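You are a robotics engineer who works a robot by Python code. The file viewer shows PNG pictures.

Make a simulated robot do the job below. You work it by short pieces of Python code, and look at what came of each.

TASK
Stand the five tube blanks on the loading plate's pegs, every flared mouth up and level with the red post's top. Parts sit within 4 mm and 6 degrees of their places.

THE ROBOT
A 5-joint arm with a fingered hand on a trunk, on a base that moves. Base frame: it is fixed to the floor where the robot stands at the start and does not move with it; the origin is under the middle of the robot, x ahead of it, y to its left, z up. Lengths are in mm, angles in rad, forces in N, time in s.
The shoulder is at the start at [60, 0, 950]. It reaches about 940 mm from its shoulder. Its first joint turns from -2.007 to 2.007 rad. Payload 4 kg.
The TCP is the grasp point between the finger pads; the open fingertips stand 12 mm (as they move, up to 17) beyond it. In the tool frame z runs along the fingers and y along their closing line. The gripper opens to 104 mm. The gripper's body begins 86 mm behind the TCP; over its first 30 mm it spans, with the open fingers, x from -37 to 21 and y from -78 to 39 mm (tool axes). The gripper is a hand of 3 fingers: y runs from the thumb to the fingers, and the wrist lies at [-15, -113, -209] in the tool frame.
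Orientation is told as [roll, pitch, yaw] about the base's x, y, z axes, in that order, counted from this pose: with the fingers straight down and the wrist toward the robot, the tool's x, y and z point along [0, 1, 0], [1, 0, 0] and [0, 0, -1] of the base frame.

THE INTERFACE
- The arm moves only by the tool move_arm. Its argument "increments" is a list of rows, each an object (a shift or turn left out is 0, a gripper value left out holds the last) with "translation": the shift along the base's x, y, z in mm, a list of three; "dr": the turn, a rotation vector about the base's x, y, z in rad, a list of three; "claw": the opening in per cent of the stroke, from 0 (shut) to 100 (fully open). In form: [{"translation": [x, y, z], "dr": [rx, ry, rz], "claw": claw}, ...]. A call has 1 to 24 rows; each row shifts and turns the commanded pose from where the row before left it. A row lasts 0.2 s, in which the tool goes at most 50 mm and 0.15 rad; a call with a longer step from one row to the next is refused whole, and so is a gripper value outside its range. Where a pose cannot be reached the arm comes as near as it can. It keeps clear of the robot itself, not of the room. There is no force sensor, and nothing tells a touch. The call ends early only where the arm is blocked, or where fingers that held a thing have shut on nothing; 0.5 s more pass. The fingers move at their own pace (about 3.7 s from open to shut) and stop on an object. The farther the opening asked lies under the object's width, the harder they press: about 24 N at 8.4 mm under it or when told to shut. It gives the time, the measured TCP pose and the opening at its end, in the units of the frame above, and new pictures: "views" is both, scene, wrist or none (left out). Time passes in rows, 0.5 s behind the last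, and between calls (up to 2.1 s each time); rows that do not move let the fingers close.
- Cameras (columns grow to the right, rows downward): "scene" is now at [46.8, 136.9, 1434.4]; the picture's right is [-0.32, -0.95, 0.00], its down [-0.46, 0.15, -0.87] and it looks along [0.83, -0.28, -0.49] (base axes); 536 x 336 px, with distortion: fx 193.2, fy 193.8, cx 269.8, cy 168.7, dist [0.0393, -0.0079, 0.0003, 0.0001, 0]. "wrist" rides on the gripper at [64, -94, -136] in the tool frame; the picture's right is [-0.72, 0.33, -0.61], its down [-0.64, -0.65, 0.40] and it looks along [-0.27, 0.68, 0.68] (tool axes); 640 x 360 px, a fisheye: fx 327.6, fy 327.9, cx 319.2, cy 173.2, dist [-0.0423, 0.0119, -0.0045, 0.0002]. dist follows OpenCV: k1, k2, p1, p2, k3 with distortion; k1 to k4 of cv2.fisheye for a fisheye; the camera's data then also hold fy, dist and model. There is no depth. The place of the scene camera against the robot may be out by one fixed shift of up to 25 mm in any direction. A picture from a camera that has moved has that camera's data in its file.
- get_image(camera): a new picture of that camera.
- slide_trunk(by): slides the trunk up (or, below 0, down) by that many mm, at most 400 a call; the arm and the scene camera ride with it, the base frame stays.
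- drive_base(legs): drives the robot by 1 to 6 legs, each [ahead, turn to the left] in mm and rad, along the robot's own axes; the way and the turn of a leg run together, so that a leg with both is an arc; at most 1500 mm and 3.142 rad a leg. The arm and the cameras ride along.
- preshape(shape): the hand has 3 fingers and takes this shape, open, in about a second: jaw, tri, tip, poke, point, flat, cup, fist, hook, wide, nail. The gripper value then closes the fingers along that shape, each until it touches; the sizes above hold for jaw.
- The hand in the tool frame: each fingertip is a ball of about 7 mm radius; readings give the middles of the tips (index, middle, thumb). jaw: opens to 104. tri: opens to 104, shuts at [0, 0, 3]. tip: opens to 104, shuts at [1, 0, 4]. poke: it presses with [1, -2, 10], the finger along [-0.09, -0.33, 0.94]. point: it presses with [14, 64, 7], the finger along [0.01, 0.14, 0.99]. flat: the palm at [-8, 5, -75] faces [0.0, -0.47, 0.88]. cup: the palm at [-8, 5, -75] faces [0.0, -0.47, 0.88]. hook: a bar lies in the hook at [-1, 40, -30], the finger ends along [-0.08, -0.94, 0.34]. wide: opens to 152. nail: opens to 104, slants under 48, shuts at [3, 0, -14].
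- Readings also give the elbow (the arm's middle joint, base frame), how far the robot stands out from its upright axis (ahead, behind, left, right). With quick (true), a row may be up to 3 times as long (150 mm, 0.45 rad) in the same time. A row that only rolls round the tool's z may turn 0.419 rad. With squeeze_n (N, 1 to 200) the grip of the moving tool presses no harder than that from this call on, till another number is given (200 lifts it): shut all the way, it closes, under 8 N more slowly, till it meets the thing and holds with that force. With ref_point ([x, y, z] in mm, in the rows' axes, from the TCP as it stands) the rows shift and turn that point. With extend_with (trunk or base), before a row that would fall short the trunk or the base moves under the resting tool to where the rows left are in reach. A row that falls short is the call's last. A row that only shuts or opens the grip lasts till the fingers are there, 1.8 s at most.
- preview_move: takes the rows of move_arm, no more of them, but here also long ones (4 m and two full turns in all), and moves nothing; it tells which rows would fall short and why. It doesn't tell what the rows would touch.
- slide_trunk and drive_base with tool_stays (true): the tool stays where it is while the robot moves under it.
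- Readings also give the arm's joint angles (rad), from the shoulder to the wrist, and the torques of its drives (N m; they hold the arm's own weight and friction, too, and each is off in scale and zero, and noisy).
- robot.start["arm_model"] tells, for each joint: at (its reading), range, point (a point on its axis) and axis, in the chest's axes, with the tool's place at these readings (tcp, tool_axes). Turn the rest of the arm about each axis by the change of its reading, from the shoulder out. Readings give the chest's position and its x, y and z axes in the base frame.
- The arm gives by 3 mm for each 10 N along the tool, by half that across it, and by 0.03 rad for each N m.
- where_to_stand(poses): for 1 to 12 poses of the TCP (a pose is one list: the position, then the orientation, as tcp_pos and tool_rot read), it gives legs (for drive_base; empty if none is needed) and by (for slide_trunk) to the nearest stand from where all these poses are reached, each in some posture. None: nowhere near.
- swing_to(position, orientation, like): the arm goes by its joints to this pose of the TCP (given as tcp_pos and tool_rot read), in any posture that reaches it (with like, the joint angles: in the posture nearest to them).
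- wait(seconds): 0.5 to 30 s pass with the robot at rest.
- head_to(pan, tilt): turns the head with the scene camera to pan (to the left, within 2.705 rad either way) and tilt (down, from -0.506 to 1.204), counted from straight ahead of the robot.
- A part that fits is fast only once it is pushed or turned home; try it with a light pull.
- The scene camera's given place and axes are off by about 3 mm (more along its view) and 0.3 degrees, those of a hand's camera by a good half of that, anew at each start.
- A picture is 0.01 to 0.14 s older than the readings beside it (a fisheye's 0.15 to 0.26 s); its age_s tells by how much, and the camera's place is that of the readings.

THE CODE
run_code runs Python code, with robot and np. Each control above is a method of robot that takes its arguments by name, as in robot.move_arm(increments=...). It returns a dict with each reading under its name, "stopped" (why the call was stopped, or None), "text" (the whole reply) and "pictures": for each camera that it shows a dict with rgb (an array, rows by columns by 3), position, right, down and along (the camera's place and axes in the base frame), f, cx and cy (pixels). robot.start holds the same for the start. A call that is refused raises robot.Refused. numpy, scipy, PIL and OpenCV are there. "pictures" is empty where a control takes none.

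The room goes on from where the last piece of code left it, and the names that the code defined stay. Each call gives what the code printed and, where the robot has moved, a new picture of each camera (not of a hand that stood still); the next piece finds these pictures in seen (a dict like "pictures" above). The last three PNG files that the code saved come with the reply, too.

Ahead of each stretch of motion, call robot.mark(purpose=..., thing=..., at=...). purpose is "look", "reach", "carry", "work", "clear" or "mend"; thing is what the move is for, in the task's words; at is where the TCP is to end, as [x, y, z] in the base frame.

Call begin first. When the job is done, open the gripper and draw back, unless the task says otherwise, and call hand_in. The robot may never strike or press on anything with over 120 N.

Request:
begin()

```text
The code runs in /workdir/runs/start0.
clock: 0.0
tcp_pos: [588.5, -331.1, 1202.6]
tool_rot: [0.006, 0.001, -0.594]
finger_gap: 103.6
shape: jaw
fingertips: [[5.8, 56.8, 2.5], [-10.5, 58.5, 3.4], [0.3, -58.7, 2.1]]
joint angles: [0.585, 0.55, 0.0, 0.557, 0.0, 1.389, 0.012]
joint torques: [1.8, -21.75, 0.84, -6.46, 0.07, -0.63, 0.19]
elbow: [234.1, -115.7, 1218.9]
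trunk travel left (down, up): [-463.0, 527.0]
robot x, y, heading: [0.3, -0.7, -0.0]
stands out: [651.0, 286.0, 326.0, 391.0]
chest position: [-0.1, 0.8, 950.2]
chest axes: [[1.0, 0.0, 0.0], [0.0, 1.0, 0.0], [0.0, 0.0, 1.0]]
head pan, tilt: [-0.325, 0.506]
at 0 s; pictures: scene, wrist
```

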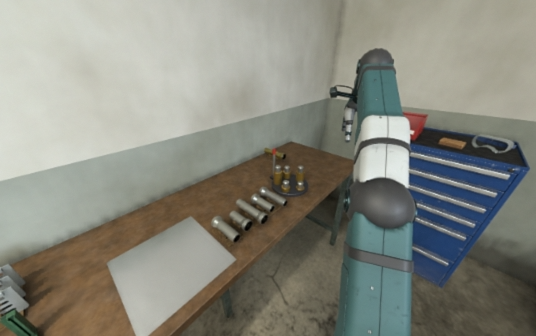

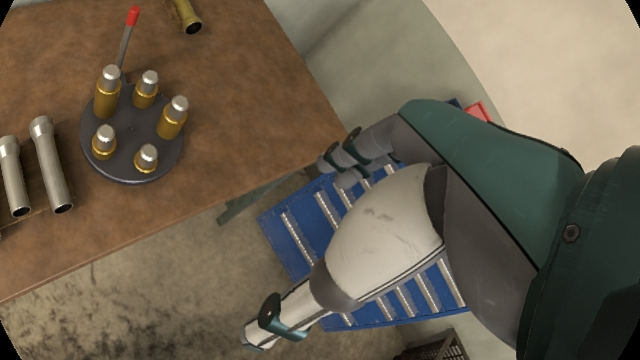

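```python
import pprint
s=robot.start
for k,v in s.items():
    if k=='pictures':
        for c,p in v.items():
            print(c,{kk:(vv if kk!='rgb' else vv.shape) for kk,vv in p.items()})
    else: print(k,v)
from PIL import Image
def crop(p,box,sc,name):
    im=Image.fromarray(p['rgb']).crop(box)
    im=im.resize((int(im.width*sc),int(im.height*sc)),Image.BICUBIC); im.save(name)
crop(s['pictures']['scene'],(190,130,330,260),7,'a.png')
crop(s['pictures']['wrist'],(0,0,240,240),4,'b.png')
print([m for m in dir(robot) if not m.startswith('_')])
```

```text
stopped None
text clock: 0.0
tcp_pos: [588.5, -331.1, 1202.6]
tool_rot: [0.006, 0.001, -0.594]
finger_gap: 103.6
shape: jaw
fingertips: [[5.8, 56.8, 2.5], [-10.5, 58.5, 3.4], [0.3, -58.7, 2.1]]
joint angles: [0.585, 0.55, 0.0, 0.557, 0.0, 1.389, 0.012]
joint torques: [1.8, -21.75, 0.84, -6.46, 0.07, -0.63, 0.19]
elbow: [234.1, -115.7, 1218.9]
trunk travel left (down, up): [-463.0, 527.0]
robot x, y, heading: [0.3, -0.7, -0.0]
stands out: [651.0, 286.0, 326.0, 391.0]
chest position: [-0.1, 0.8, 950.2]
chest axes: [[1.0, 0.0, 0.0], [0.0, 1.0, 0.0], [0.0, 0.0, 1.0]]
head pan, tilt: [-0.325, 0.506]
clock 0.0
tcp_pos [588.5, -331.1, 1202.6]
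tool_rot [0.006, 0.001, -0.594]
finger_gap 103.6
shape jaw
fingertips [[5.8, 56.8, 2.5], [-10.5, 58.5, 3.4], [0.3, -58.7, 2.1]]
joint angles [0.585, 0.55, 0.0, 0.557, 0.0, 1.389, 0.012]
joint torques [1.8, -21.75, 0.84, -6.46, 0.07, -0.63, 0.19]
elbow [234.1, -115.7, 1218.9]
trunk travel left (down, up) [-463.0, 527.0]
robot x, y, heading [0.3, -0.7, -0.0]
stands out [651.0, 286.0, 326.0, 391.0]
chest position [-0.1, 0.8, 950.2]
chest axes [[1.0, 0.0, 0.0], [0.0, 1.0, 0.0], [0.0, 0.0, 1.0]]
head pan, tilt [-0.325, 0.506]
scene {'position': array([  46.8,  136.9, 1434.4]), 'right': array([-0.3188, -0.9478,  0.    ]), 'down': array([-0.4598,  0.1547, -0.8744]), 'along': array([ 0.8288, -0.2788, -0.4851]), 'f': 193.2, 'cx': 269.8, 'cy': 168.7, 'fy': 193.8, 'dist': array([ 0.0393, -0.0079,  0.0003,  0.0001,  0.    ]), 'model': 'radial', 'age_s': 0.026, 'rgb': (336, 536, 3)}
wrist {'position': array([ 546.3, -225.9, 1338.7]), 'right': array([-0.1361, -0.7819,  0.6084]), 'down': array([-0.8982, -0.1619, -0.4088]), 'along': array([ 0.4181, -0.602 , -0.6803]), 'f': 327.6, 'cx': 319.2, 'cy': 173.2, 'fy': 327.9, 'dist': array([-0.0423,  0.0119, -0.0045,  0.0002]), 'model': 'fisheye', 'age_s': 0.178, 'rgb': (360, 640, 3)}
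arm_model {'at': [0.58521, 0.55048, 0.0, 0.55606, 0.0, 1.38946, 0.01204], 'range': [[-1.95477, 1.95477], [-0.31416, 2.70526], [0.0, 0.0], [0.03491, 2.56563], [0.0, 0.0], [-2.00713, 2.00713], [-3.00197, 3.00197]], 'point': [[60.0, 0.0, -99.9], [60.0, 0.0, 0.1], [104.4, -29.4, 86.8], [234.5, -115.6, 269.8], [305.1, -162.4, 354.0], [484.8, -281.5, 462.0], [519.9, -304.8, 406.1]], 'axis': [[0.0, 0.0, -1.0], [0.5524, 0.8336, 0.0], [0.0, 0.0, 0.0], [0.5524, 0.8336, 0.0], [0.0, 0.0, 0.0], [0.5524, 0.8336, 0.0], [0.5016, -0.3324, -0.7987]], 'slides': [False, False, False, False, False, False, False], 'tcp': [588.1, -331.4, 252.9], 'tool_axes': [[0.5603, 0.8282, 0.0072], [0.8282, -0.5604, -0.0001], [0.004, 0.006, -1.0]]}
['Refused', 'start']
at 0 s; pictures: a.png, b.png
```

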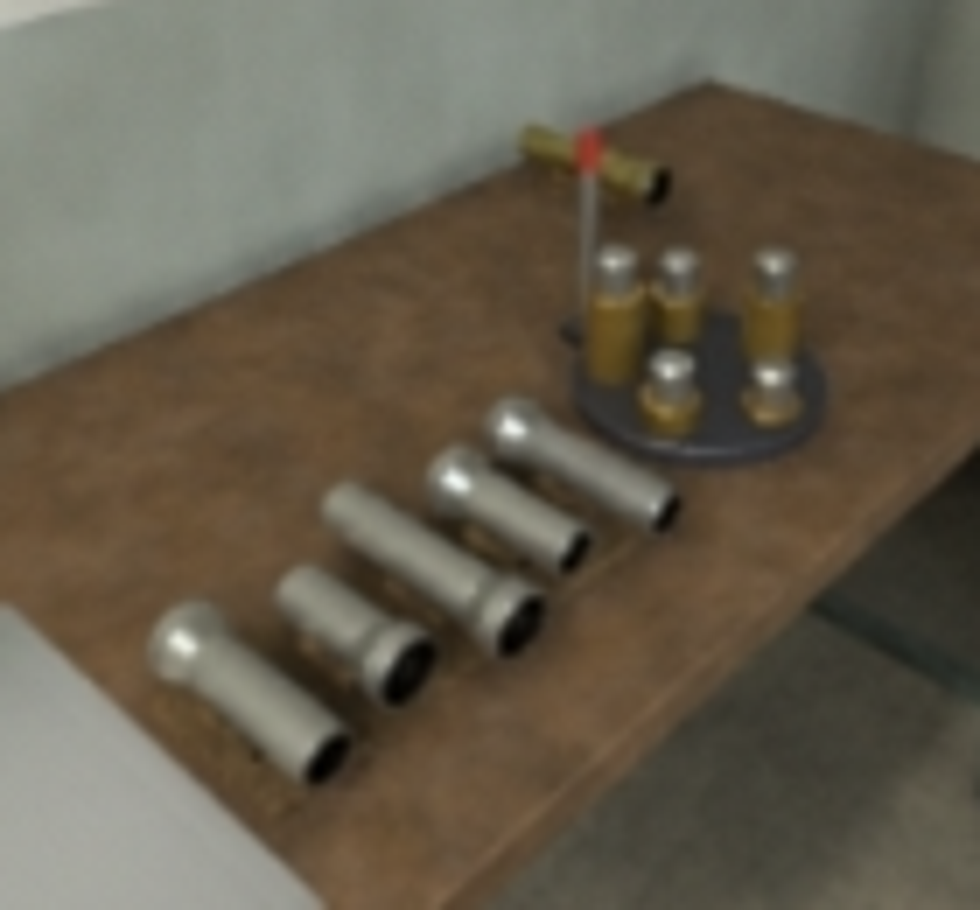

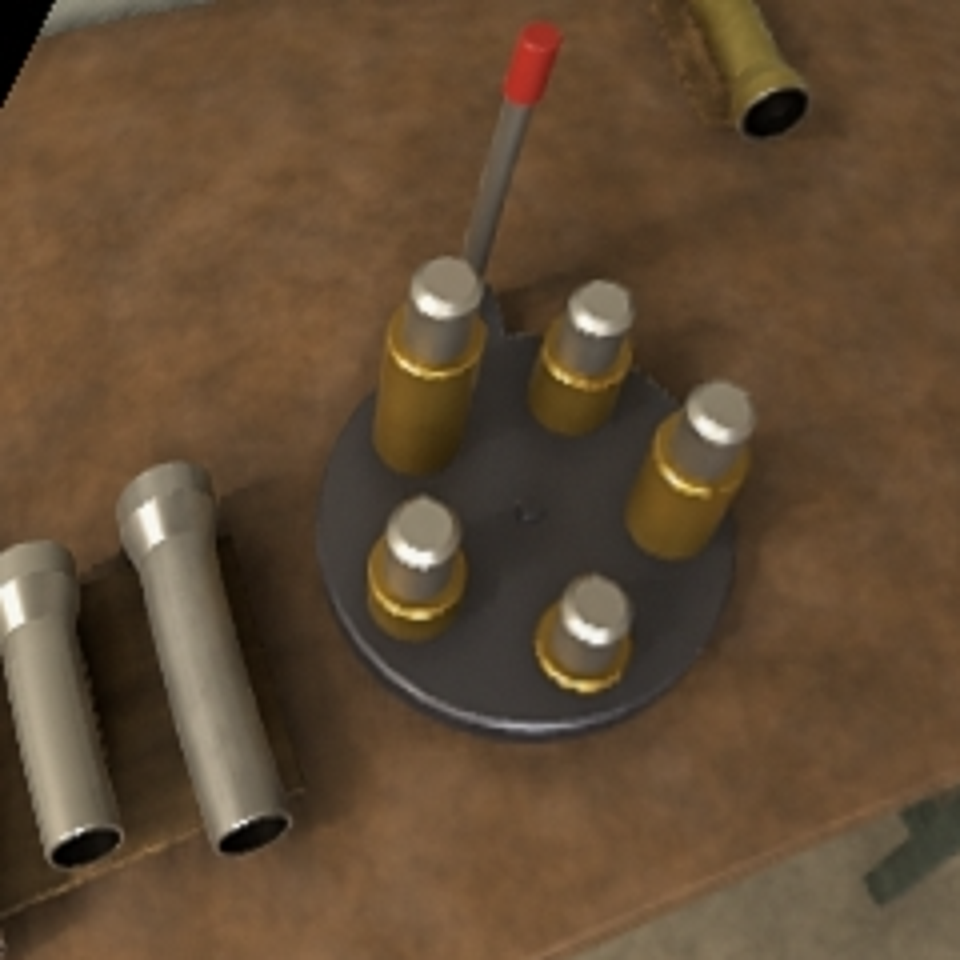

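```python
import cv2
from scipy.spatial.transform import Rotation as Rot
from scipy.optimize import least_squares
np.set_printoptions(precision=3,suppress=True,linewidth=150)
def grab(cam,n=6):
    ps=[]
    for i in range(n):
        r=robot.get_image(camera=cam); ps.append(r['pictures'][cam])
    p=dict(ps[-1]); p['rgb']=np.mean([q['rgb'].astype(float) for q in ps],0).round().astype(np.uint8)
    return p
def KK(p): return np.array([[p['f'],0,p['cx']],[0,p['fy'],p['cy']],[0,0,1.]])
def RR(p): return np.array([p['right'],p['down'],p['along']])
def proj(p,X):
    X=np.atleast_2d(np.array(X,float)); Xc=(X-p['position'])@RR(p).T
    if p['model']=='fisheye':
        r=np.hypot(Xc[:,0],Xc[:,1]); th=np.arctan2(r,Xc[:,2]); k=p['dist']
        td=th*(1+k[0]*th**2+k[1]*th**4+k[2]*th**6+k[3]*th**8)
        u=Xc[:,:2]/np.maximum(r,1e-9)[:,None]*td[:,None]
    else:
        x=Xc[:,0]/Xc[:,2]; y=Xc[:,1]/Xc[:,2]; k1,k2,p1,p2,k3=p['dist']; r2=x*x+y*y
        f=1+k1*r2+k2*r2**2+k3*r2**3
        u=np.stack([x*f+2*p1*x*y+p2*(r2+2*x*x),y*f+p1*(r2+2*y*y)+2*p2*x*y],1)
    return u*[p['f'],p['fy']]+[p['cx'],p['cy']]
def ray(p,uv):
    uv=np.array(uv,float).reshape(-1,1,2)
    if p['model']=='fisheye': n=cv2.fisheye.undistortPoints(uv,KK(p),np.array(p['dist'],float))
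    else: n=cv2.undistortPoints(uv,KK(p),np.array(p['dist'],float))
    n=n.reshape(-1,2); d=np.c_[n,np.ones(len(n))]@RR(p)
    d/=np.linalg.norm(d,axis=1)[:,None]
    return d[0] if len(d)==1 else d
def onz(p,uv,z):
    d=ray(p,uv); return p['position']+d*((z-p['position'][2])/d[...,2])[...,None]
def tri(obs):
    A=np.zeros((3,3));b=np.zeros(3)
    for p,uv in obs:
        d=ray(p,uv);M=np.eye(3)-np.outer(d,d);A+=M;b+=M@p['position']
    X=np.linalg.solve(A,b)
    return X,[ (proj(p,X)[0]-uv).round(2) for p,uv in obs]
S0=grab('scene');W0=grab('wrist')
print(S0['position'],W0['position'],W0['along'])
def un(x,y,box,sc): return np.array([box[0]+(x+.5)/sc-.5,box[1]+(y+.5)/sc-.5])
sa=lambda x,y:un(x,y,(190,130),7); wb=lambda x,y:un(x,y,(0,0),4)
for n,a,b in [('post',(589,133),(541,36)),('pA',(617,257),(446,281)),('pB',(679,260),(602,303)),('pC',(775,259),(721,406)),('pD',(773,372),(596,600)),('pE',(672,360),(424,523)),('t5 near',(665,513),(252,833)),('t4near',(574,551),(85,847)),('brass',(658,186),(774,112))]:
    print(n,*tri([(S0,sa(*a)),(W0,wb(*b))]))
crop(S0,(0,0,536,336),2.5,'c.png')
crop(S0,(190,130,330,260),7,'a.png')
crop(W0,(0,0,640,360),2,'b.png')
print(robot.get_image(camera='scene')['text'])
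```

```text
[  46.8  136.9 1434.4] [ 546.3 -225.9 1338.7] [ 0.418 -0.602 -0.68 ]
post [ 966.509 -197.573 1014.378] [array([0.43, 0.48]), array([-0.4 , -2.12])]
pA [ 893.485 -193.6    944.479] [array([0.2 , 0.15]), array([-0.32, -0.79])]
pB [ 931.361 -262.247  910.822] [array([0.18, 0.11]), array([-0.3, -0.6])]
pC [ 876.113 -318.965  930.606] [array([0.14, 0.06]), array([-0.3 , -0.43])]
pD [ 810.676 -288.285  873.179] [array([-0.07, -0.04]), array([0.14, 0.2 ])]
pE [ 817.505 -209.203  894.987] [array([0.19, 0.1 ]), array([-0.37, -0.62])]
t5 near [ 700.532 -157.815  855.457] [array([0.4 , 0.18]), array([-0.82, -1.1 ])]
t4near [683.6   -87.75  855.413] [array([0.43, 0.24]), array([-0.84, -1.25])]
brass [1143.94  -333.294  869.647] [array([0.33, 0.26]), array([-0.4 , -1.13])]
taken
at 0 s; pictures: c.png, a.png, b.png
```

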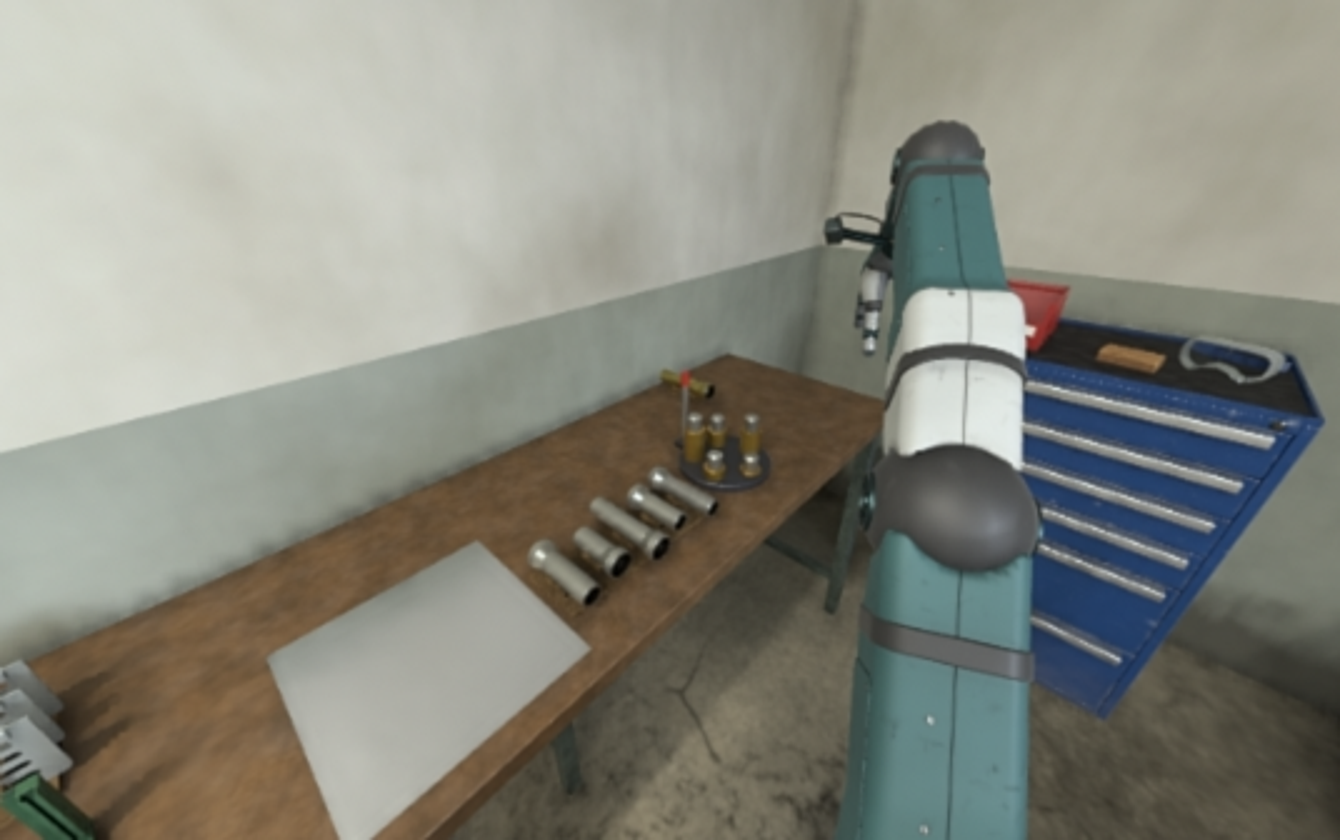

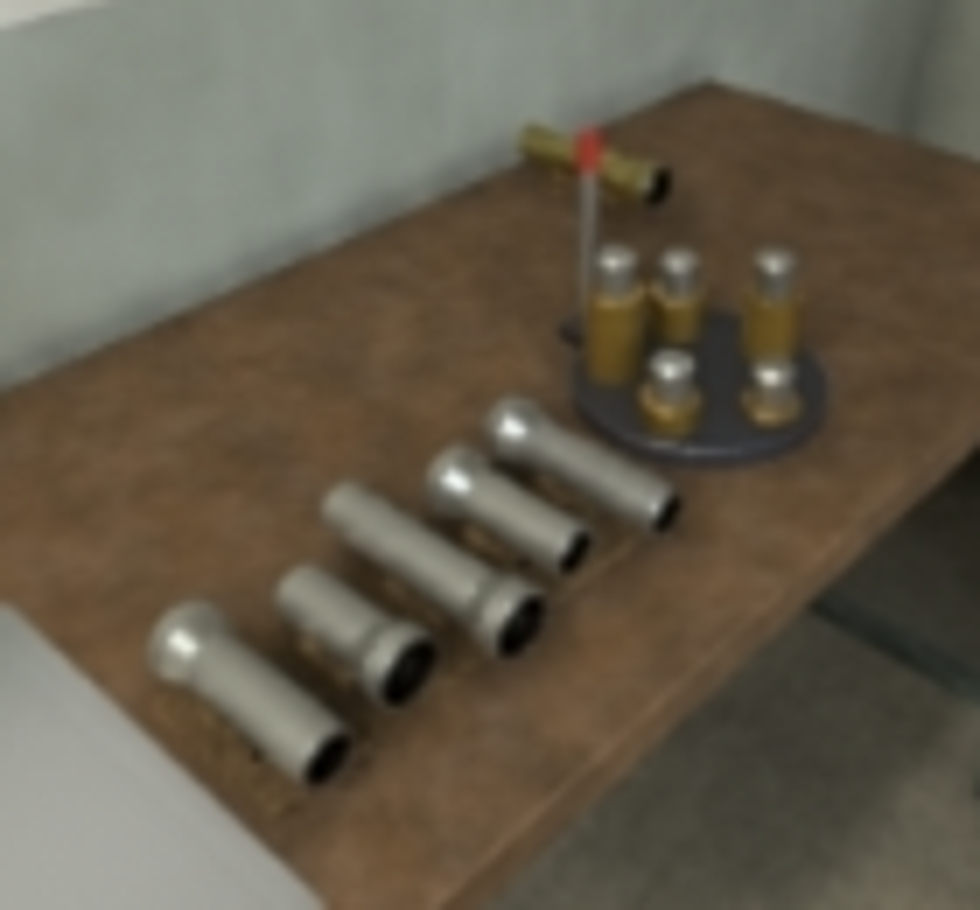

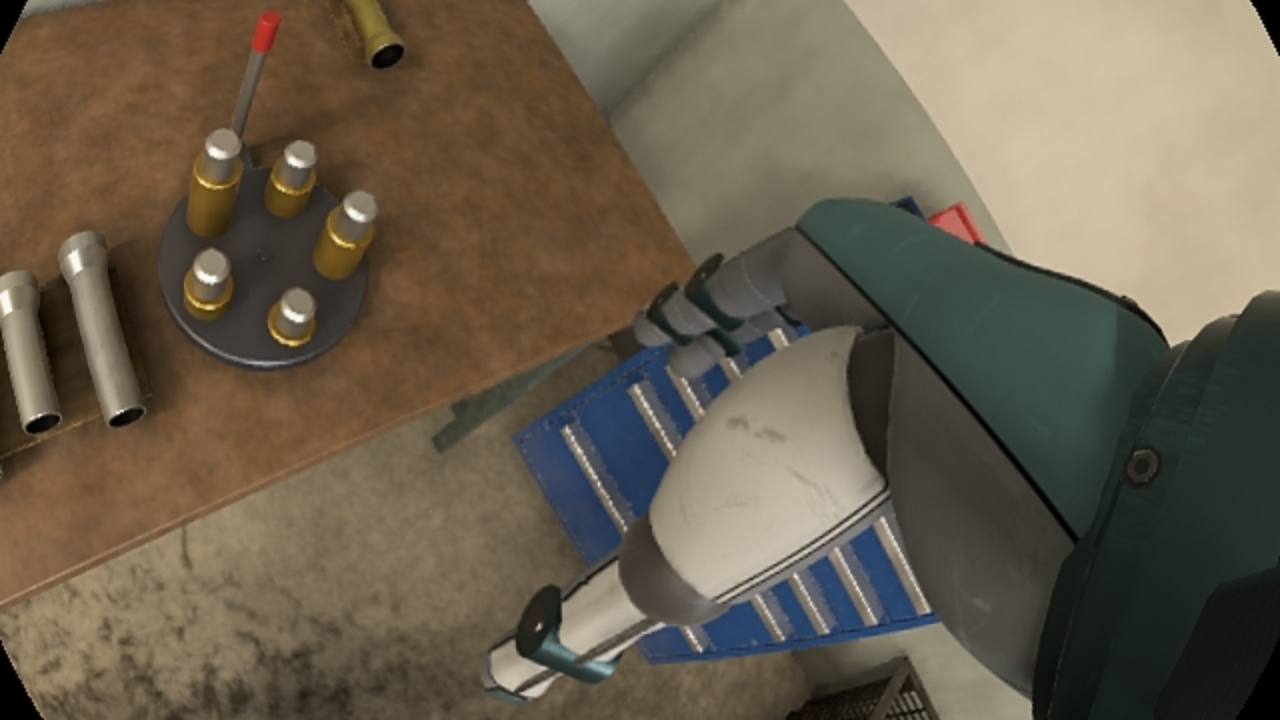

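```python
for n,a,b in [('t1',(327,760),(180,632)),('t2',(409,672),(297,585)),('t3',(520,625),(340,500)),('t4',(574,551),(450,468)),('t5',(665,513),(507,418))]:
    A=onz(S0,sa(*a),855);B=onz(S0,sa(*b),855);d=B-A
    print(n,A,B,np.linalg.norm(d),np.degrees(np.arctan2(d[1],d[0])),(A+B)/2)
sc=lambda x,y:un(x,y,(0,0),2.5); w2=lambda x,y:un(x,y,(0,0),2)
for z in (810,825):
    print(z)
    for q in [(728,355),(884,400),(880,425),(430,830),(600,680),(30,660),(477,541),(590,650),(268,659)]: print(q,onz(S0,sc(*q),z))
    for q in [(0,600),(630,320),(530,5),(690,265)]: print('w',q,onz(W0,w2(*q),z))
def ortho(p,z,x0,x1,y0,y1,s,name=None):
    xs=np.arange(x1,x0,-1/s);ys=np.arange(y1,y0,-1/s)
    X,Y=np.meshgrid(xs,ys,indexing='ij');uv=proj(p,np.c_[X.ravel(),Y.ravel(),np.full(X.size,z)]).astype(np.float32)
    im=cv2.remap(p['rgb'],uv[:,0].reshape(X.shape),uv[:,1].reshape(X.shape),cv2.INTER_CUBIC)
    if name: Image.fromarray(im).save(name)
    return im
ortho(S0,820,200,1500,-900,900,0.7,'a.png');
```

```text
t1 [570.603  93.044 855.   ] [693.52  159.379 855.   ] 139.6745660596495 28.354754504116165 [632.062 126.211 855.   ]
t2 [618.049  37.514 855.   ] [711.66   87.268 855.   ] 106.01169901279067 27.9901181835329 [664.854  62.391 855.   ]
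t3 [633.666 -34.122 855.   ] [786.065  46.747 855.   ] 172.5258147258729 27.952084808075114 [709.865   6.312 855.   ]
t4 [686.247 -86.629 855.   ] [796.499 -32.692 855.   ] 122.73832264646262 26.068753021954183 [741.373 -59.66  855.   ]
t5 [ 702.907 -156.832  855.   ] [841.677 -87.805 855.   ] 154.98954516939563 26.446751703426877 [ 772.292 -122.318  855.   ]
810
(728, 355) [1521.002 -556.752  810.   ]
(884, 400) [1048.16  -835.603  810.   ]
(880, 425) [ 929.754 -726.696  810.   ]
(430, 830) [364.724 300.937 810.   ]
(600, 680) [467.462 102.866 810.   ]
(30, 660) [759.367 838.163 810.   ]
(477, 541) [805.532 266.316 810.   ]
(590, 650) [516.417 108.116 810.   ]
(268, 659) [652.039 533.375 810.   ]
w (0, 600) [552.388 -49.677 810.   ]
w (630, 320) [ 905.817 -686.08   810.   ]
w (530, 5) [1475.206 -569.388  810.   ]
w (690, 265) [1019.95  -811.121  810.   ]
825
(728, 355) [1485.587 -540.089  825.   ]
(884, 400) [1024.104 -812.241  825.   ]
(880, 425) [ 908.542 -705.95   825.   ]
(430, 830) [357.087 296.996 825.   ]
(600, 680) [457.356 103.683 825.   ]
(30, 660) [742.249 821.317 825.   ]
(477, 541) [787.305 263.207 825.   ]
(590, 650) [505.135 108.807 825.   ]
(268, 659) [637.499 523.85  825.   ]
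w (0, 600) [552.216 -54.677 825.   ]
w (630, 320) [ 895.617 -673.024  825.   ]
w (530, 5) [1448.851 -559.643  825.   ]
w (690, 265) [1006.512 -794.518  825.   ]
at 0 s; pictures: a.png
```

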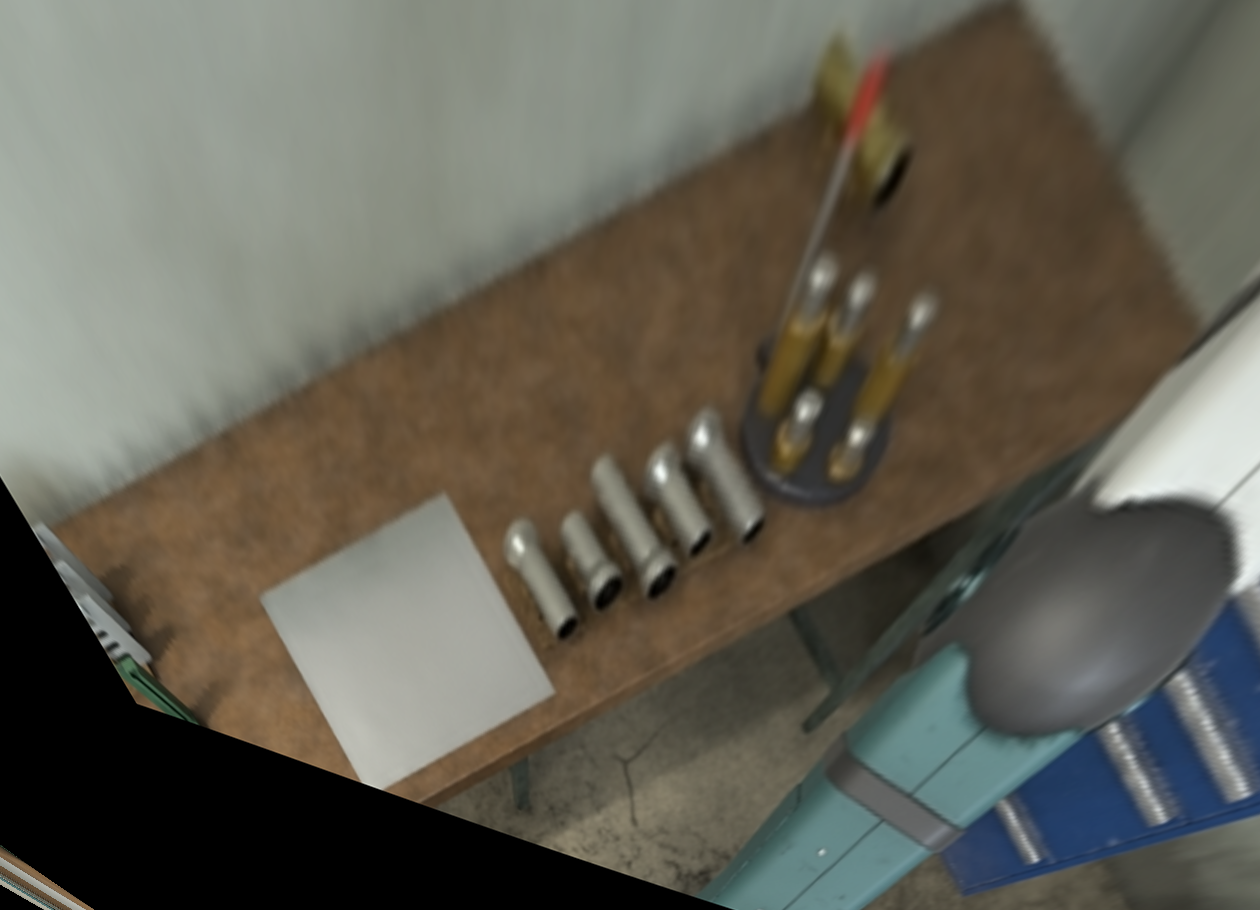

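```python
th=np.radians(28.5); Nv=np.array([np.cos(th),np.sin(th),0]); Tv=np.array([-np.sin(th),np.cos(th),0]); Zv=np.array([0,0,1.])
NT=lambda X:np.array([X@Nv,X@Tv,X[2]])
for q in [(572,792),(832,610)]: print(q,onz(S0,sc(*q),0),NT(onz(S0,sc(*q),0)))
print(NT(onz(W0,w2(440,445),0)))
def cropg(p,box,sc,name,g=0.6):
    a=(255*(p['rgb']/255.)**g).astype(np.uint8)
    im=Image.fromarray(a).crop(box); im=im.resize((int(im.width*sc),int(im.height*sc)),Image.LANCZOS); im.save(name)
cropg(W0,(0,100,120,260),7,'a.png')
cropg(S0,(200,175,300,250),11,'b.png')
cropg(S0,(150,170,400,336),5,'c.png',0.5)
```

```text
(572, 792) [742.903 181.23    0.   ] [ 739.351 -195.214    0.   ]
(832, 610) [1008.883 -779.759    0.   ] [  514.555 -1166.663     0.   ]
[  516.594 -1153.792     0.   ]
at 0 s; pictures: a.png, b.png, c.png
```

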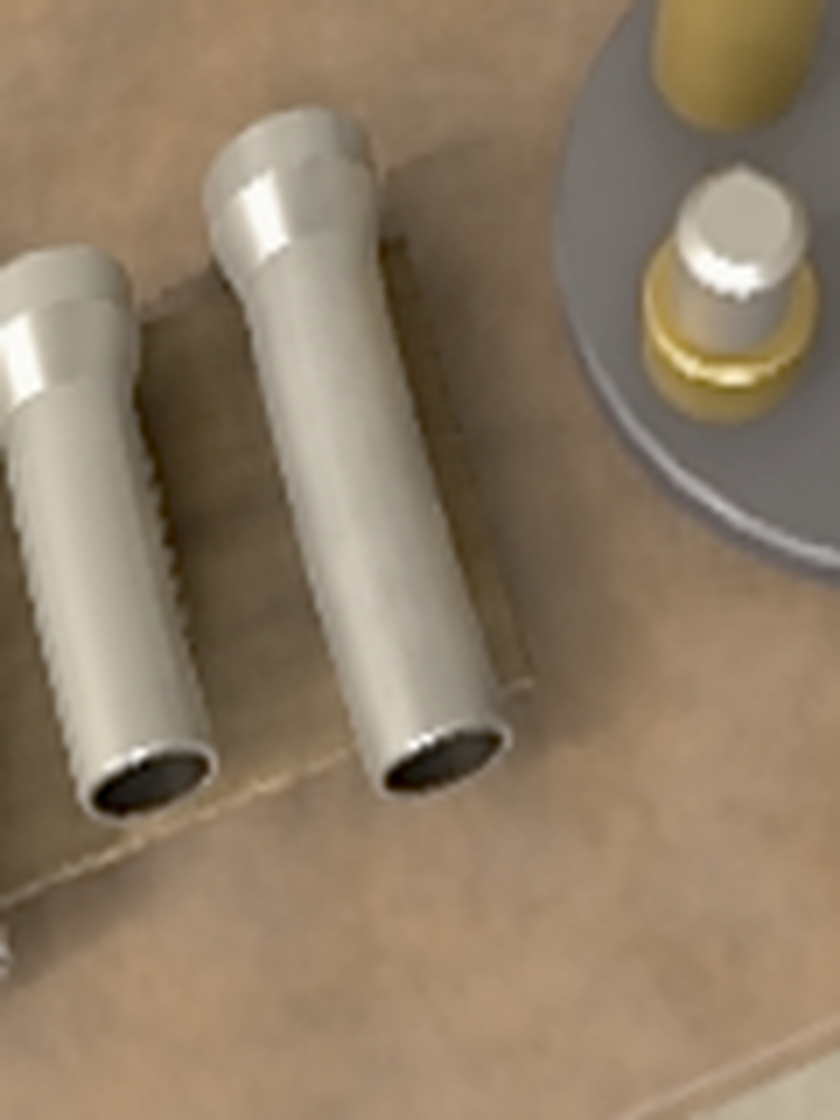

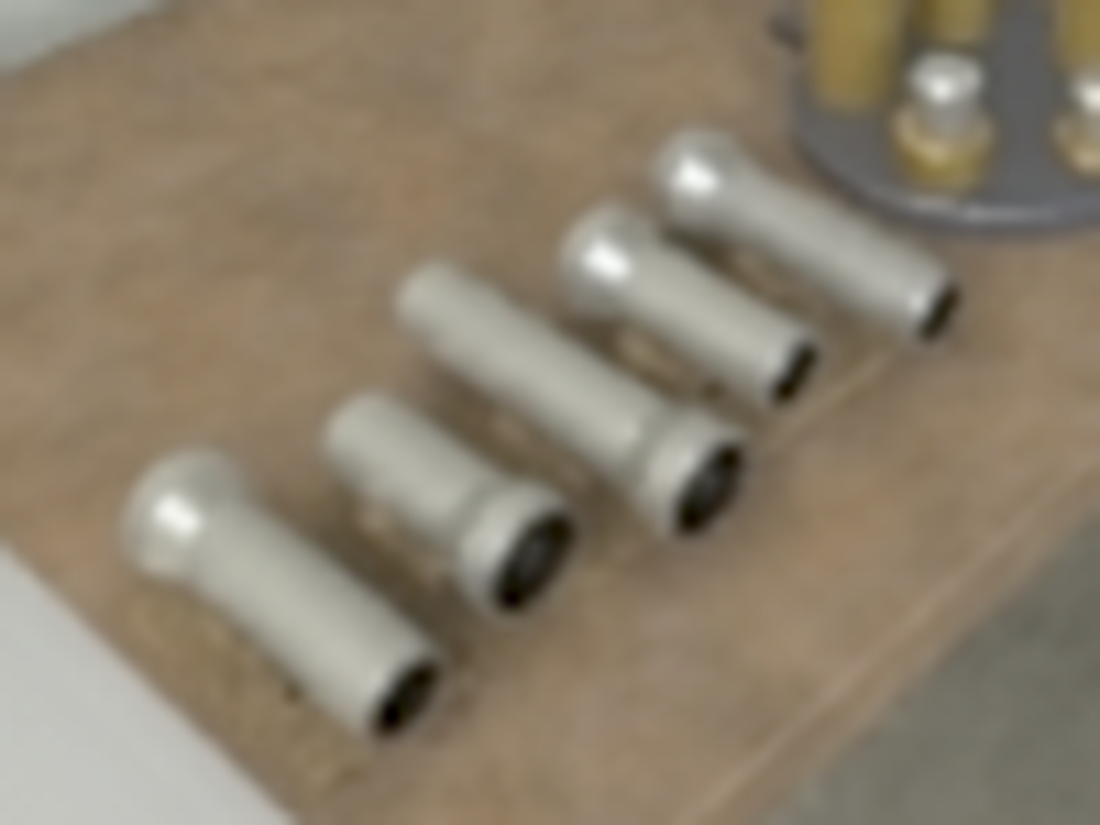

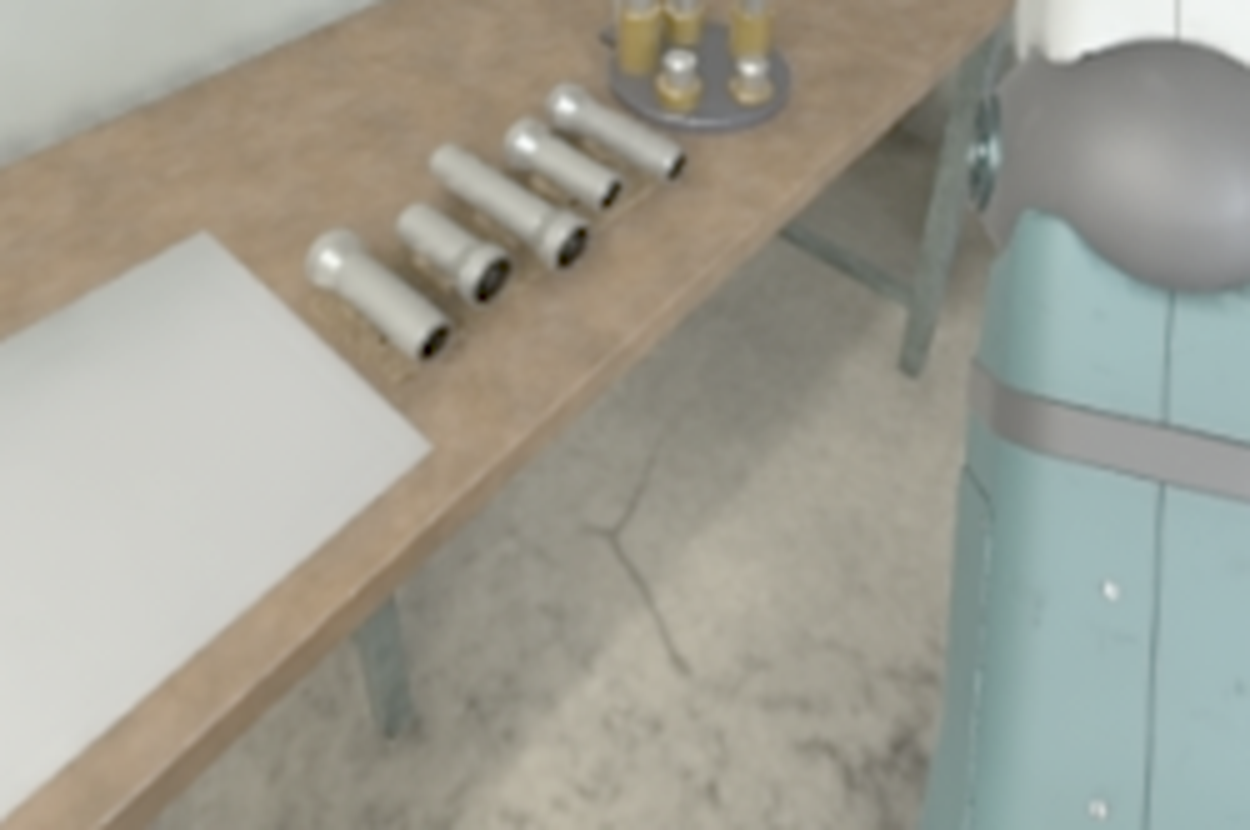

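```python
robot.mark(purpose="look",thing="room between the robot and the bench",at=[588.5,-331.1,1202.6])
r=robot.head_to(pan=-0.325,tilt=1.1)
print(r['text'])
S1=grab('scene'); print({k:v for k,v in S1.items() if k!='rgb'})
cropg(S1,(0,0,536,336),2.5,'a.png',0.7)
```

```text
clock: 1.4
tcp_pos: [588.5, -331.1, 1202.6]
tool_rot: [0.006, 0.001, -0.594]
finger_gap: 103.6
shape: jaw
fingertips: [[5.8, 56.8, 2.5], [-10.5, 58.5, 3.4], [0.3, -58.7, 2.1]]
joint angles: [0.585, 0.55, 0.0, 0.557, 0.0, 1.389, 0.012]
joint torques: [1.74, -21.82, 1.0, -6.26, 0.07, -0.69, 0.19]
elbow: [234.1, -115.7, 1218.9]
trunk travel left (down, up): [-463.0, 527.0]
robot x, y, heading: [0.3, -0.7, -0.0]
stands out: [651.0, 286.0, 326.0, 391.0]
chest position: [-0.1, 0.8, 950.2]
chest axes: [[1.0, 0.0, 0.0], [0.0, 1.0, 0.0], [0.0, 0.0, 1.0]]
head pan, tilt: [-0.325, 1.1]
{'position': array([  10.6,  149.1, 1377.3]), 'right': array([-0.319, -0.948,  0.   ]), 'down': array([-0.844,  0.284, -0.454]), 'along': array([ 0.431, -0.145, -0.891]), 'f': 193.2, 'cx': 269.8, 'cy': 168.7, 'fy': 193.8, 'dist': array([ 0.039, -0.008,  0.   ,  0.   ,  0.   ]), 'model': 'radial', 'age_s': 0.028}
at 1 s; pictures: scene, wrist, a.png
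```

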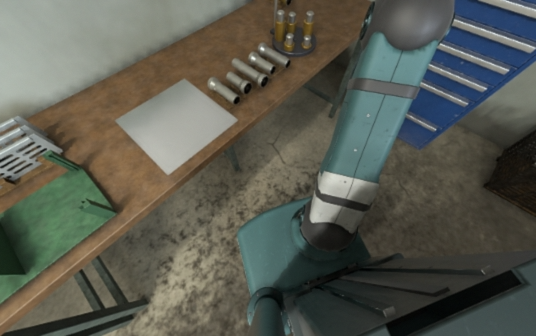

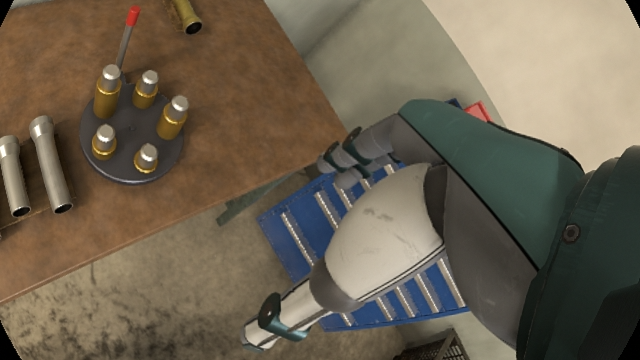

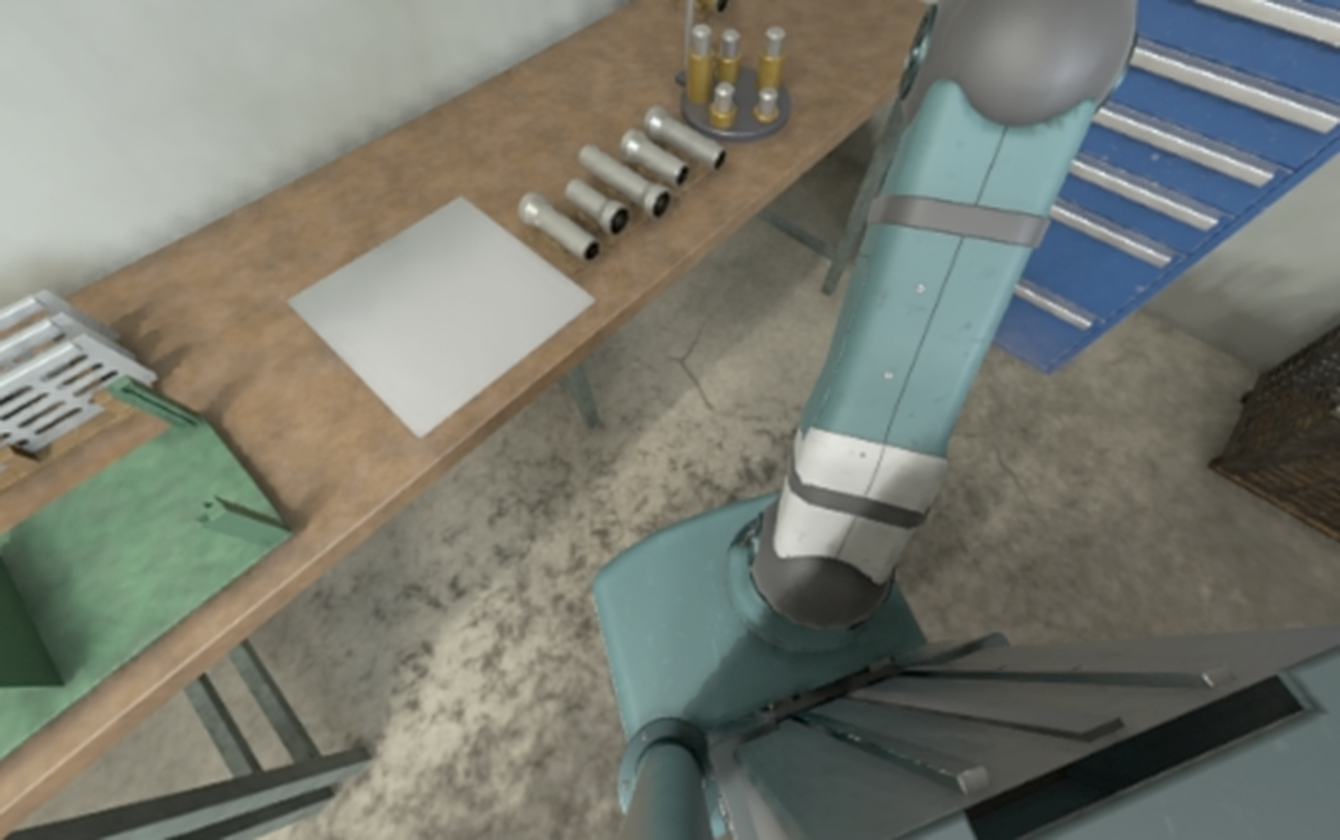

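```python
for q in [(597,580),(650,537),(775,493),(625,730),(925,640),(730,570),(662,735)]:
    print(q,[onz(S1,sc(*q),z).round() for z in (250,350,800)])
for q in [(0,810),(290,565),(600,325),(900,95),(285,532)]: print(q,NT(onz(S1,sc(*q),825)))
for q in [(368,757),(245,640),(595,427),(1047,372),(1212,465)]: print(q,NT(onz(S1,sc(*q),0)))
AM=robot.start['arm_model']
JI=[0,1,3,5,6]
q_at=np.array(AM['at'])[JI]; q_rng=np.array(AM['range'])[JI]; q_pt=np.array(AM['point'])[JI]; q_ax=np.array(AM['axis'])[JI]; q_ax/=np.linalg.norm(q_ax,axis=1)[:,None]
R_at=Rot.from_matrix(np.array(AM['tool_axes']).T).as_matrix(); p_at=np.array(AM['tcp'])
def fkc(q):
    R=np.eye(3);t=np.zeros(3);pts=[]
    for i in range(5):
        pts.append(R@q_pt[i]+t)
        Ri=Rot.from_rotvec(q_ax[i]*(q[i]-q_at[i])).as_matrix()
        t=t+R@(q_pt[i]-Ri@q_pt[i]);R=R@Ri
    return R@p_at+t,R@R_at,np.array(pts)
def fk(q,ch):
    Rz=Rot.from_rotvec([0,0,ch[3]]).as_matrix();p,R,pts=fkc(q)
    return Rz@p+ch[:3],Rz@R,pts@Rz.T+ch[:3]
R0=np.array([[0,1,0],[1,0,0],[0,0,-1.]]).T
def rot2R(rpy): return Rot.from_euler('xyz',rpy).as_matrix()@R0
def R2rot(R): return Rot.from_matrix(R@R0.T).as_euler('xyz')
print(rot2R(robot.start['tool_rot']).T)
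print('roll axis',R_at.T@q_ax[4],'wrist',R_at.T@(q_pt[3]-p_at),R_at.T@(q_pt[4]-p_at))
print(fkc(np.zeros(5)))
```

```text
(597, 580) [array([238., 257., 250.]), array([218., 248., 350.]), array([127., 205., 800.])]
(650, 537) [array([291., 117., 250.]), array([266., 120., 350.]), array([154., 133., 800.])]
(775, 493) [array([ 296., -203.,  250.]), array([ 271., -172.,  350.]), array([157., -31., 800.])]
(625, 730) [array([-51., 274., 250.]), array([-46., 263., 350.]), array([-21., 213., 800.])]
(925, 640) [array([ -97., -369.,  250.]), array([ -87., -323.,  350.]), array([ -45., -116.,  800.])]
(730, 570) [array([163., -33., 250.]), array([149., -16., 350.]), array([ 89.,  56., 800.])]
(662, 735) [array([-82., 208., 250.]), array([-74., 202., 350.]), array([-37., 179., 800.])]
(0, 810) [448.235 604.508 825.   ]
(290, 565) [462.297 334.288 825.   ]
(600, 325) [ 456.908 -121.336  825.   ]
(900, 95) [ 433.49  -879.805  825.   ]
(285, 532) [500.676 320.472 825.   ]
(368, 757) [489.863 732.728   0.   ]
(245, 640) [939.056 809.363   0.   ]
(595, 427) [ 734.951 -203.04     0.   ]
(1047, 372) [ -214.933 -1363.744     0.   ]
(1212, 465) [ -702.176 -1369.046    -0.   ]
[[ 0.56   0.829  0.006]
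 [ 0.829 -0.56  -0.001]
 [ 0.003  0.006 -1.   ]]
roll axis [0.    0.602 0.799] wrist [ -15.051 -113.535 -209.205] [ -15.082  -71.403 -153.307]
(array([ 95.114,  15.043, 929.426]), array([[ 0.   , -0.799,  0.602],
       [ 1.   ,  0.   , -0.   ],
       [ 0.   ,  0.602,  0.799]]), array([[ 60.   ,   0.   , -99.9  ],
       [ 60.   ,   0.   ,   0.1  ],
       [ 97.316,   0.029, 339.451],
       [ 59.916,   0.001, 694.014],
       [ 59.899,  -0.033, 764.012]]))
at 1 s; pictures: none, as the robot has not moved
```

```python
cropg(S1,(220,180,536,336),4.2,'a.png',0.45)
for q in [(740,745),(820,838),(900,660),(1338,628),(1000,638),(710,745),(755,838),(620,800),(662,745)]:
    print(q,onz(S1,sc(*q),850).round(),onz(S1,sc(*q),800).round())
a_t=R_at.T@q_ax[4]; w_t=R_at.T@(q_pt[3]-p_at)
def W(n,t,z): return n*Nv+t*Tv+z*Zv
def chest(Nc,Tc,z=1130,hd=th-np.pi/2): return np.r_[W(Nc,Tc,z),hd]
def ik_res(fun,q0):
    s=least_squares(fun,np.clip(q0,q_rng[:,0]+1e-3,q_rng[:,1]-1e-3),bounds=(q_rng[:,0],q_rng[:,1]),xtol=1e-10,ftol=1e-10)
    return s.x,np.linalg.norm(s.fun)
def ik_pick(P,d,psi,ch,q0,g_t=np.array([-1,0,6.])):
    # d: unit vector from flare to plain end ; closing line square to the tube and dipping psi
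    def f(q):
        p,R,_=fk(q,ch)
        return np.r_[p+R@g_t-P,200*(R[:,1]@d),200*(R[2,1]+np.sin(psi))]
    q,e=ik_res(f,q0);p,R,_=fk(q,ch);u=R.T@d
    return q,e,u
def ik_axis(P,d,g_t,u_t,ch,q0):
    def f(q):
        p,R,_=fk(q,ch); return np.r_[p+R@g_t-P,200*(R@u_t-d)]
    return ik_res(f,q0)
tubes0={'t1':(619,-190.6,-1,140,'B'),'t2':(610,-262.3,1,106,'A'),'t3':(623,-333,1,172,'D'),'t4':(627,-406,-1,123,'C'),'t5':(624,-476,-1,155,'E')}
pegs0={'A':(692.6,-596.5),'B':(693,-674),'C':(618,-698),'D':(575,-640),'E':(619,-574)}
for n,Tc,Tp in [('t4',85,85),('t3',85,85),('t1',290,-230),('t5',15,15),('t2',200,200)]:
    Nn,Tt,sg,L,pg=tubes0[n]
    for psi in (5,10,14):
        ch=chest(300,Tc)
        q,e,u=ik_pick(W(Nn,Tt,855),sg*Nv,np.radians(psi),ch,np.array([-.6,1.2,.6,1.8,2.3]) if sg<0 else np.array([-.6,.8,1.8,0,-.8]))
        q2,e2=ik_axis(W(*pegs0[pg],1018-L/2),-Zv,np.array([-1,0,6.]),u,chest(300,Tp),np.array([-.5,1,1.2,-.3,1.5]))
        R=fk(q2,chest(300,Tp))[1]
        print(n,psi,q,round(e,2),'phi',np.degrees(np.arctan2(u[2],u[0])).round(1),'|',q2,round(e2,2),'zaz',np.degrees(np.arctan2(R[:,2]@Tv,R[:,2]@Nv)).round())
```

```text
(740, 745) [-62. 112. 850.] [-69. 108. 800.]
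(820, 838) [-142.   73.  850.] [-156.   65.  800.]
(900, 660) [-48. -61. 850.] [-53. -81. 800.]
(1338, 628) [-151. -475.  850.] [-166. -534.  800.]
(1000, 638) [ -60. -163.  850.] [ -67. -193.  800.]
(710, 745) [-54. 138. 850.] [-60. 136. 800.]
(755, 838) [-125.  124.  850.] [-138.  122.  800.]
(620, 800) [-65. 225. 850.] [-72. 232. 800.]
(662, 745) [-40. 179. 850.] [-45. 182. 800.]
t4 5 [-0.599  1.06   1.143  1.45   3.002] 134.54 phi -10.7 | [-0.425  0.987  1.456 -0.361  3.002] 186.89 zaz -61.0
t4 10 [-0.602  0.945  1.342  1.221  3.002] 132.54 phi -16.6 | [-0.425  1.042  1.469 -0.573  3.002] 186.21 zaz -61.0
t4 14 [-0.607  0.864  1.492  1.031  3.002] 129.9 phi -21.4 | [-0.425  1.102  1.453 -0.739  3.002] 185.32 zaz -60.0
t3 5 [-0.654  0.625  2.34  -0.571  0.861] 0.0 phi 31.2 | [-0.436  0.849  1.69  -0.541 -1.221] 0.0 zaz -106.0
t3 10 [-0.654  0.596  2.279 -0.365  0.849] 0.0 phi 26.8 | [-0.344  1.428  0.218  2.007  2.012] 177.85 zaz 37.0
t3 14 [-0.655  0.587  2.219 -0.202  0.833] 0.0 phi 23.0 | [-0.342  1.423  0.234  2.007  1.97 ] 185.83 zaz 39.0
t1 5 [-0.595  1.02   1.223  1.41   3.002] 134.34 phi -10.7 | [-0.716  1.272  0.71   2.007  0.942] 107.78 zaz 101.0
t1 10 [-0.599  0.912  1.409  1.188  3.002] 132.35 phi -16.5 | [-0.813  0.762  2.345 -1.168  3.002] 186.73 zaz -38.0
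t1 14 [-0.605  0.835  1.551  1.002  3.002] 129.74 phi -21.2 | [-0.813  0.86   2.316 -1.359  3.002] 185.8 zaz -38.0
t5 5 [-0.594  1.055  1.153  1.446  3.002] 133.88 phi -10.6 | [-0.467  1.356  0.482  2.007  1.   ] 146.48 zaz 83.0
t5 10 [-0.598  0.942  1.349  1.219  3.002] 131.9 phi -16.4 | [-0.467  1.351  0.506  2.007  0.965] 158.17 zaz 85.0
t5 14 [-0.603  0.862  1.496  1.032  3.002] 129.3 phi -21.1 | [-0.466  1.347  0.527  2.007  0.942] 168.35 zaz 85.0
t2 5 [-0.584  0.636  2.224 -0.418  0.758] 0.0 phi 26.4 | [-0.526  1.581  0.035  0.505 -1.253] 64.49 zaz -104.0
t2 10 [-0.584  0.624  2.158 -0.231  0.748] 0.0 phi 22.6 | [-0.531  1.074  1.192 -0.383 -1.325] 0.0 zaz -99.0
t2 14 [-0.585  0.626  2.096 -0.082  0.735] 0.0 phi 19.4 | [-0.528  1.615  0.035  0.377 -1.335] 75.64 zaz -102.0
at 1 s; pictures: a.png
```

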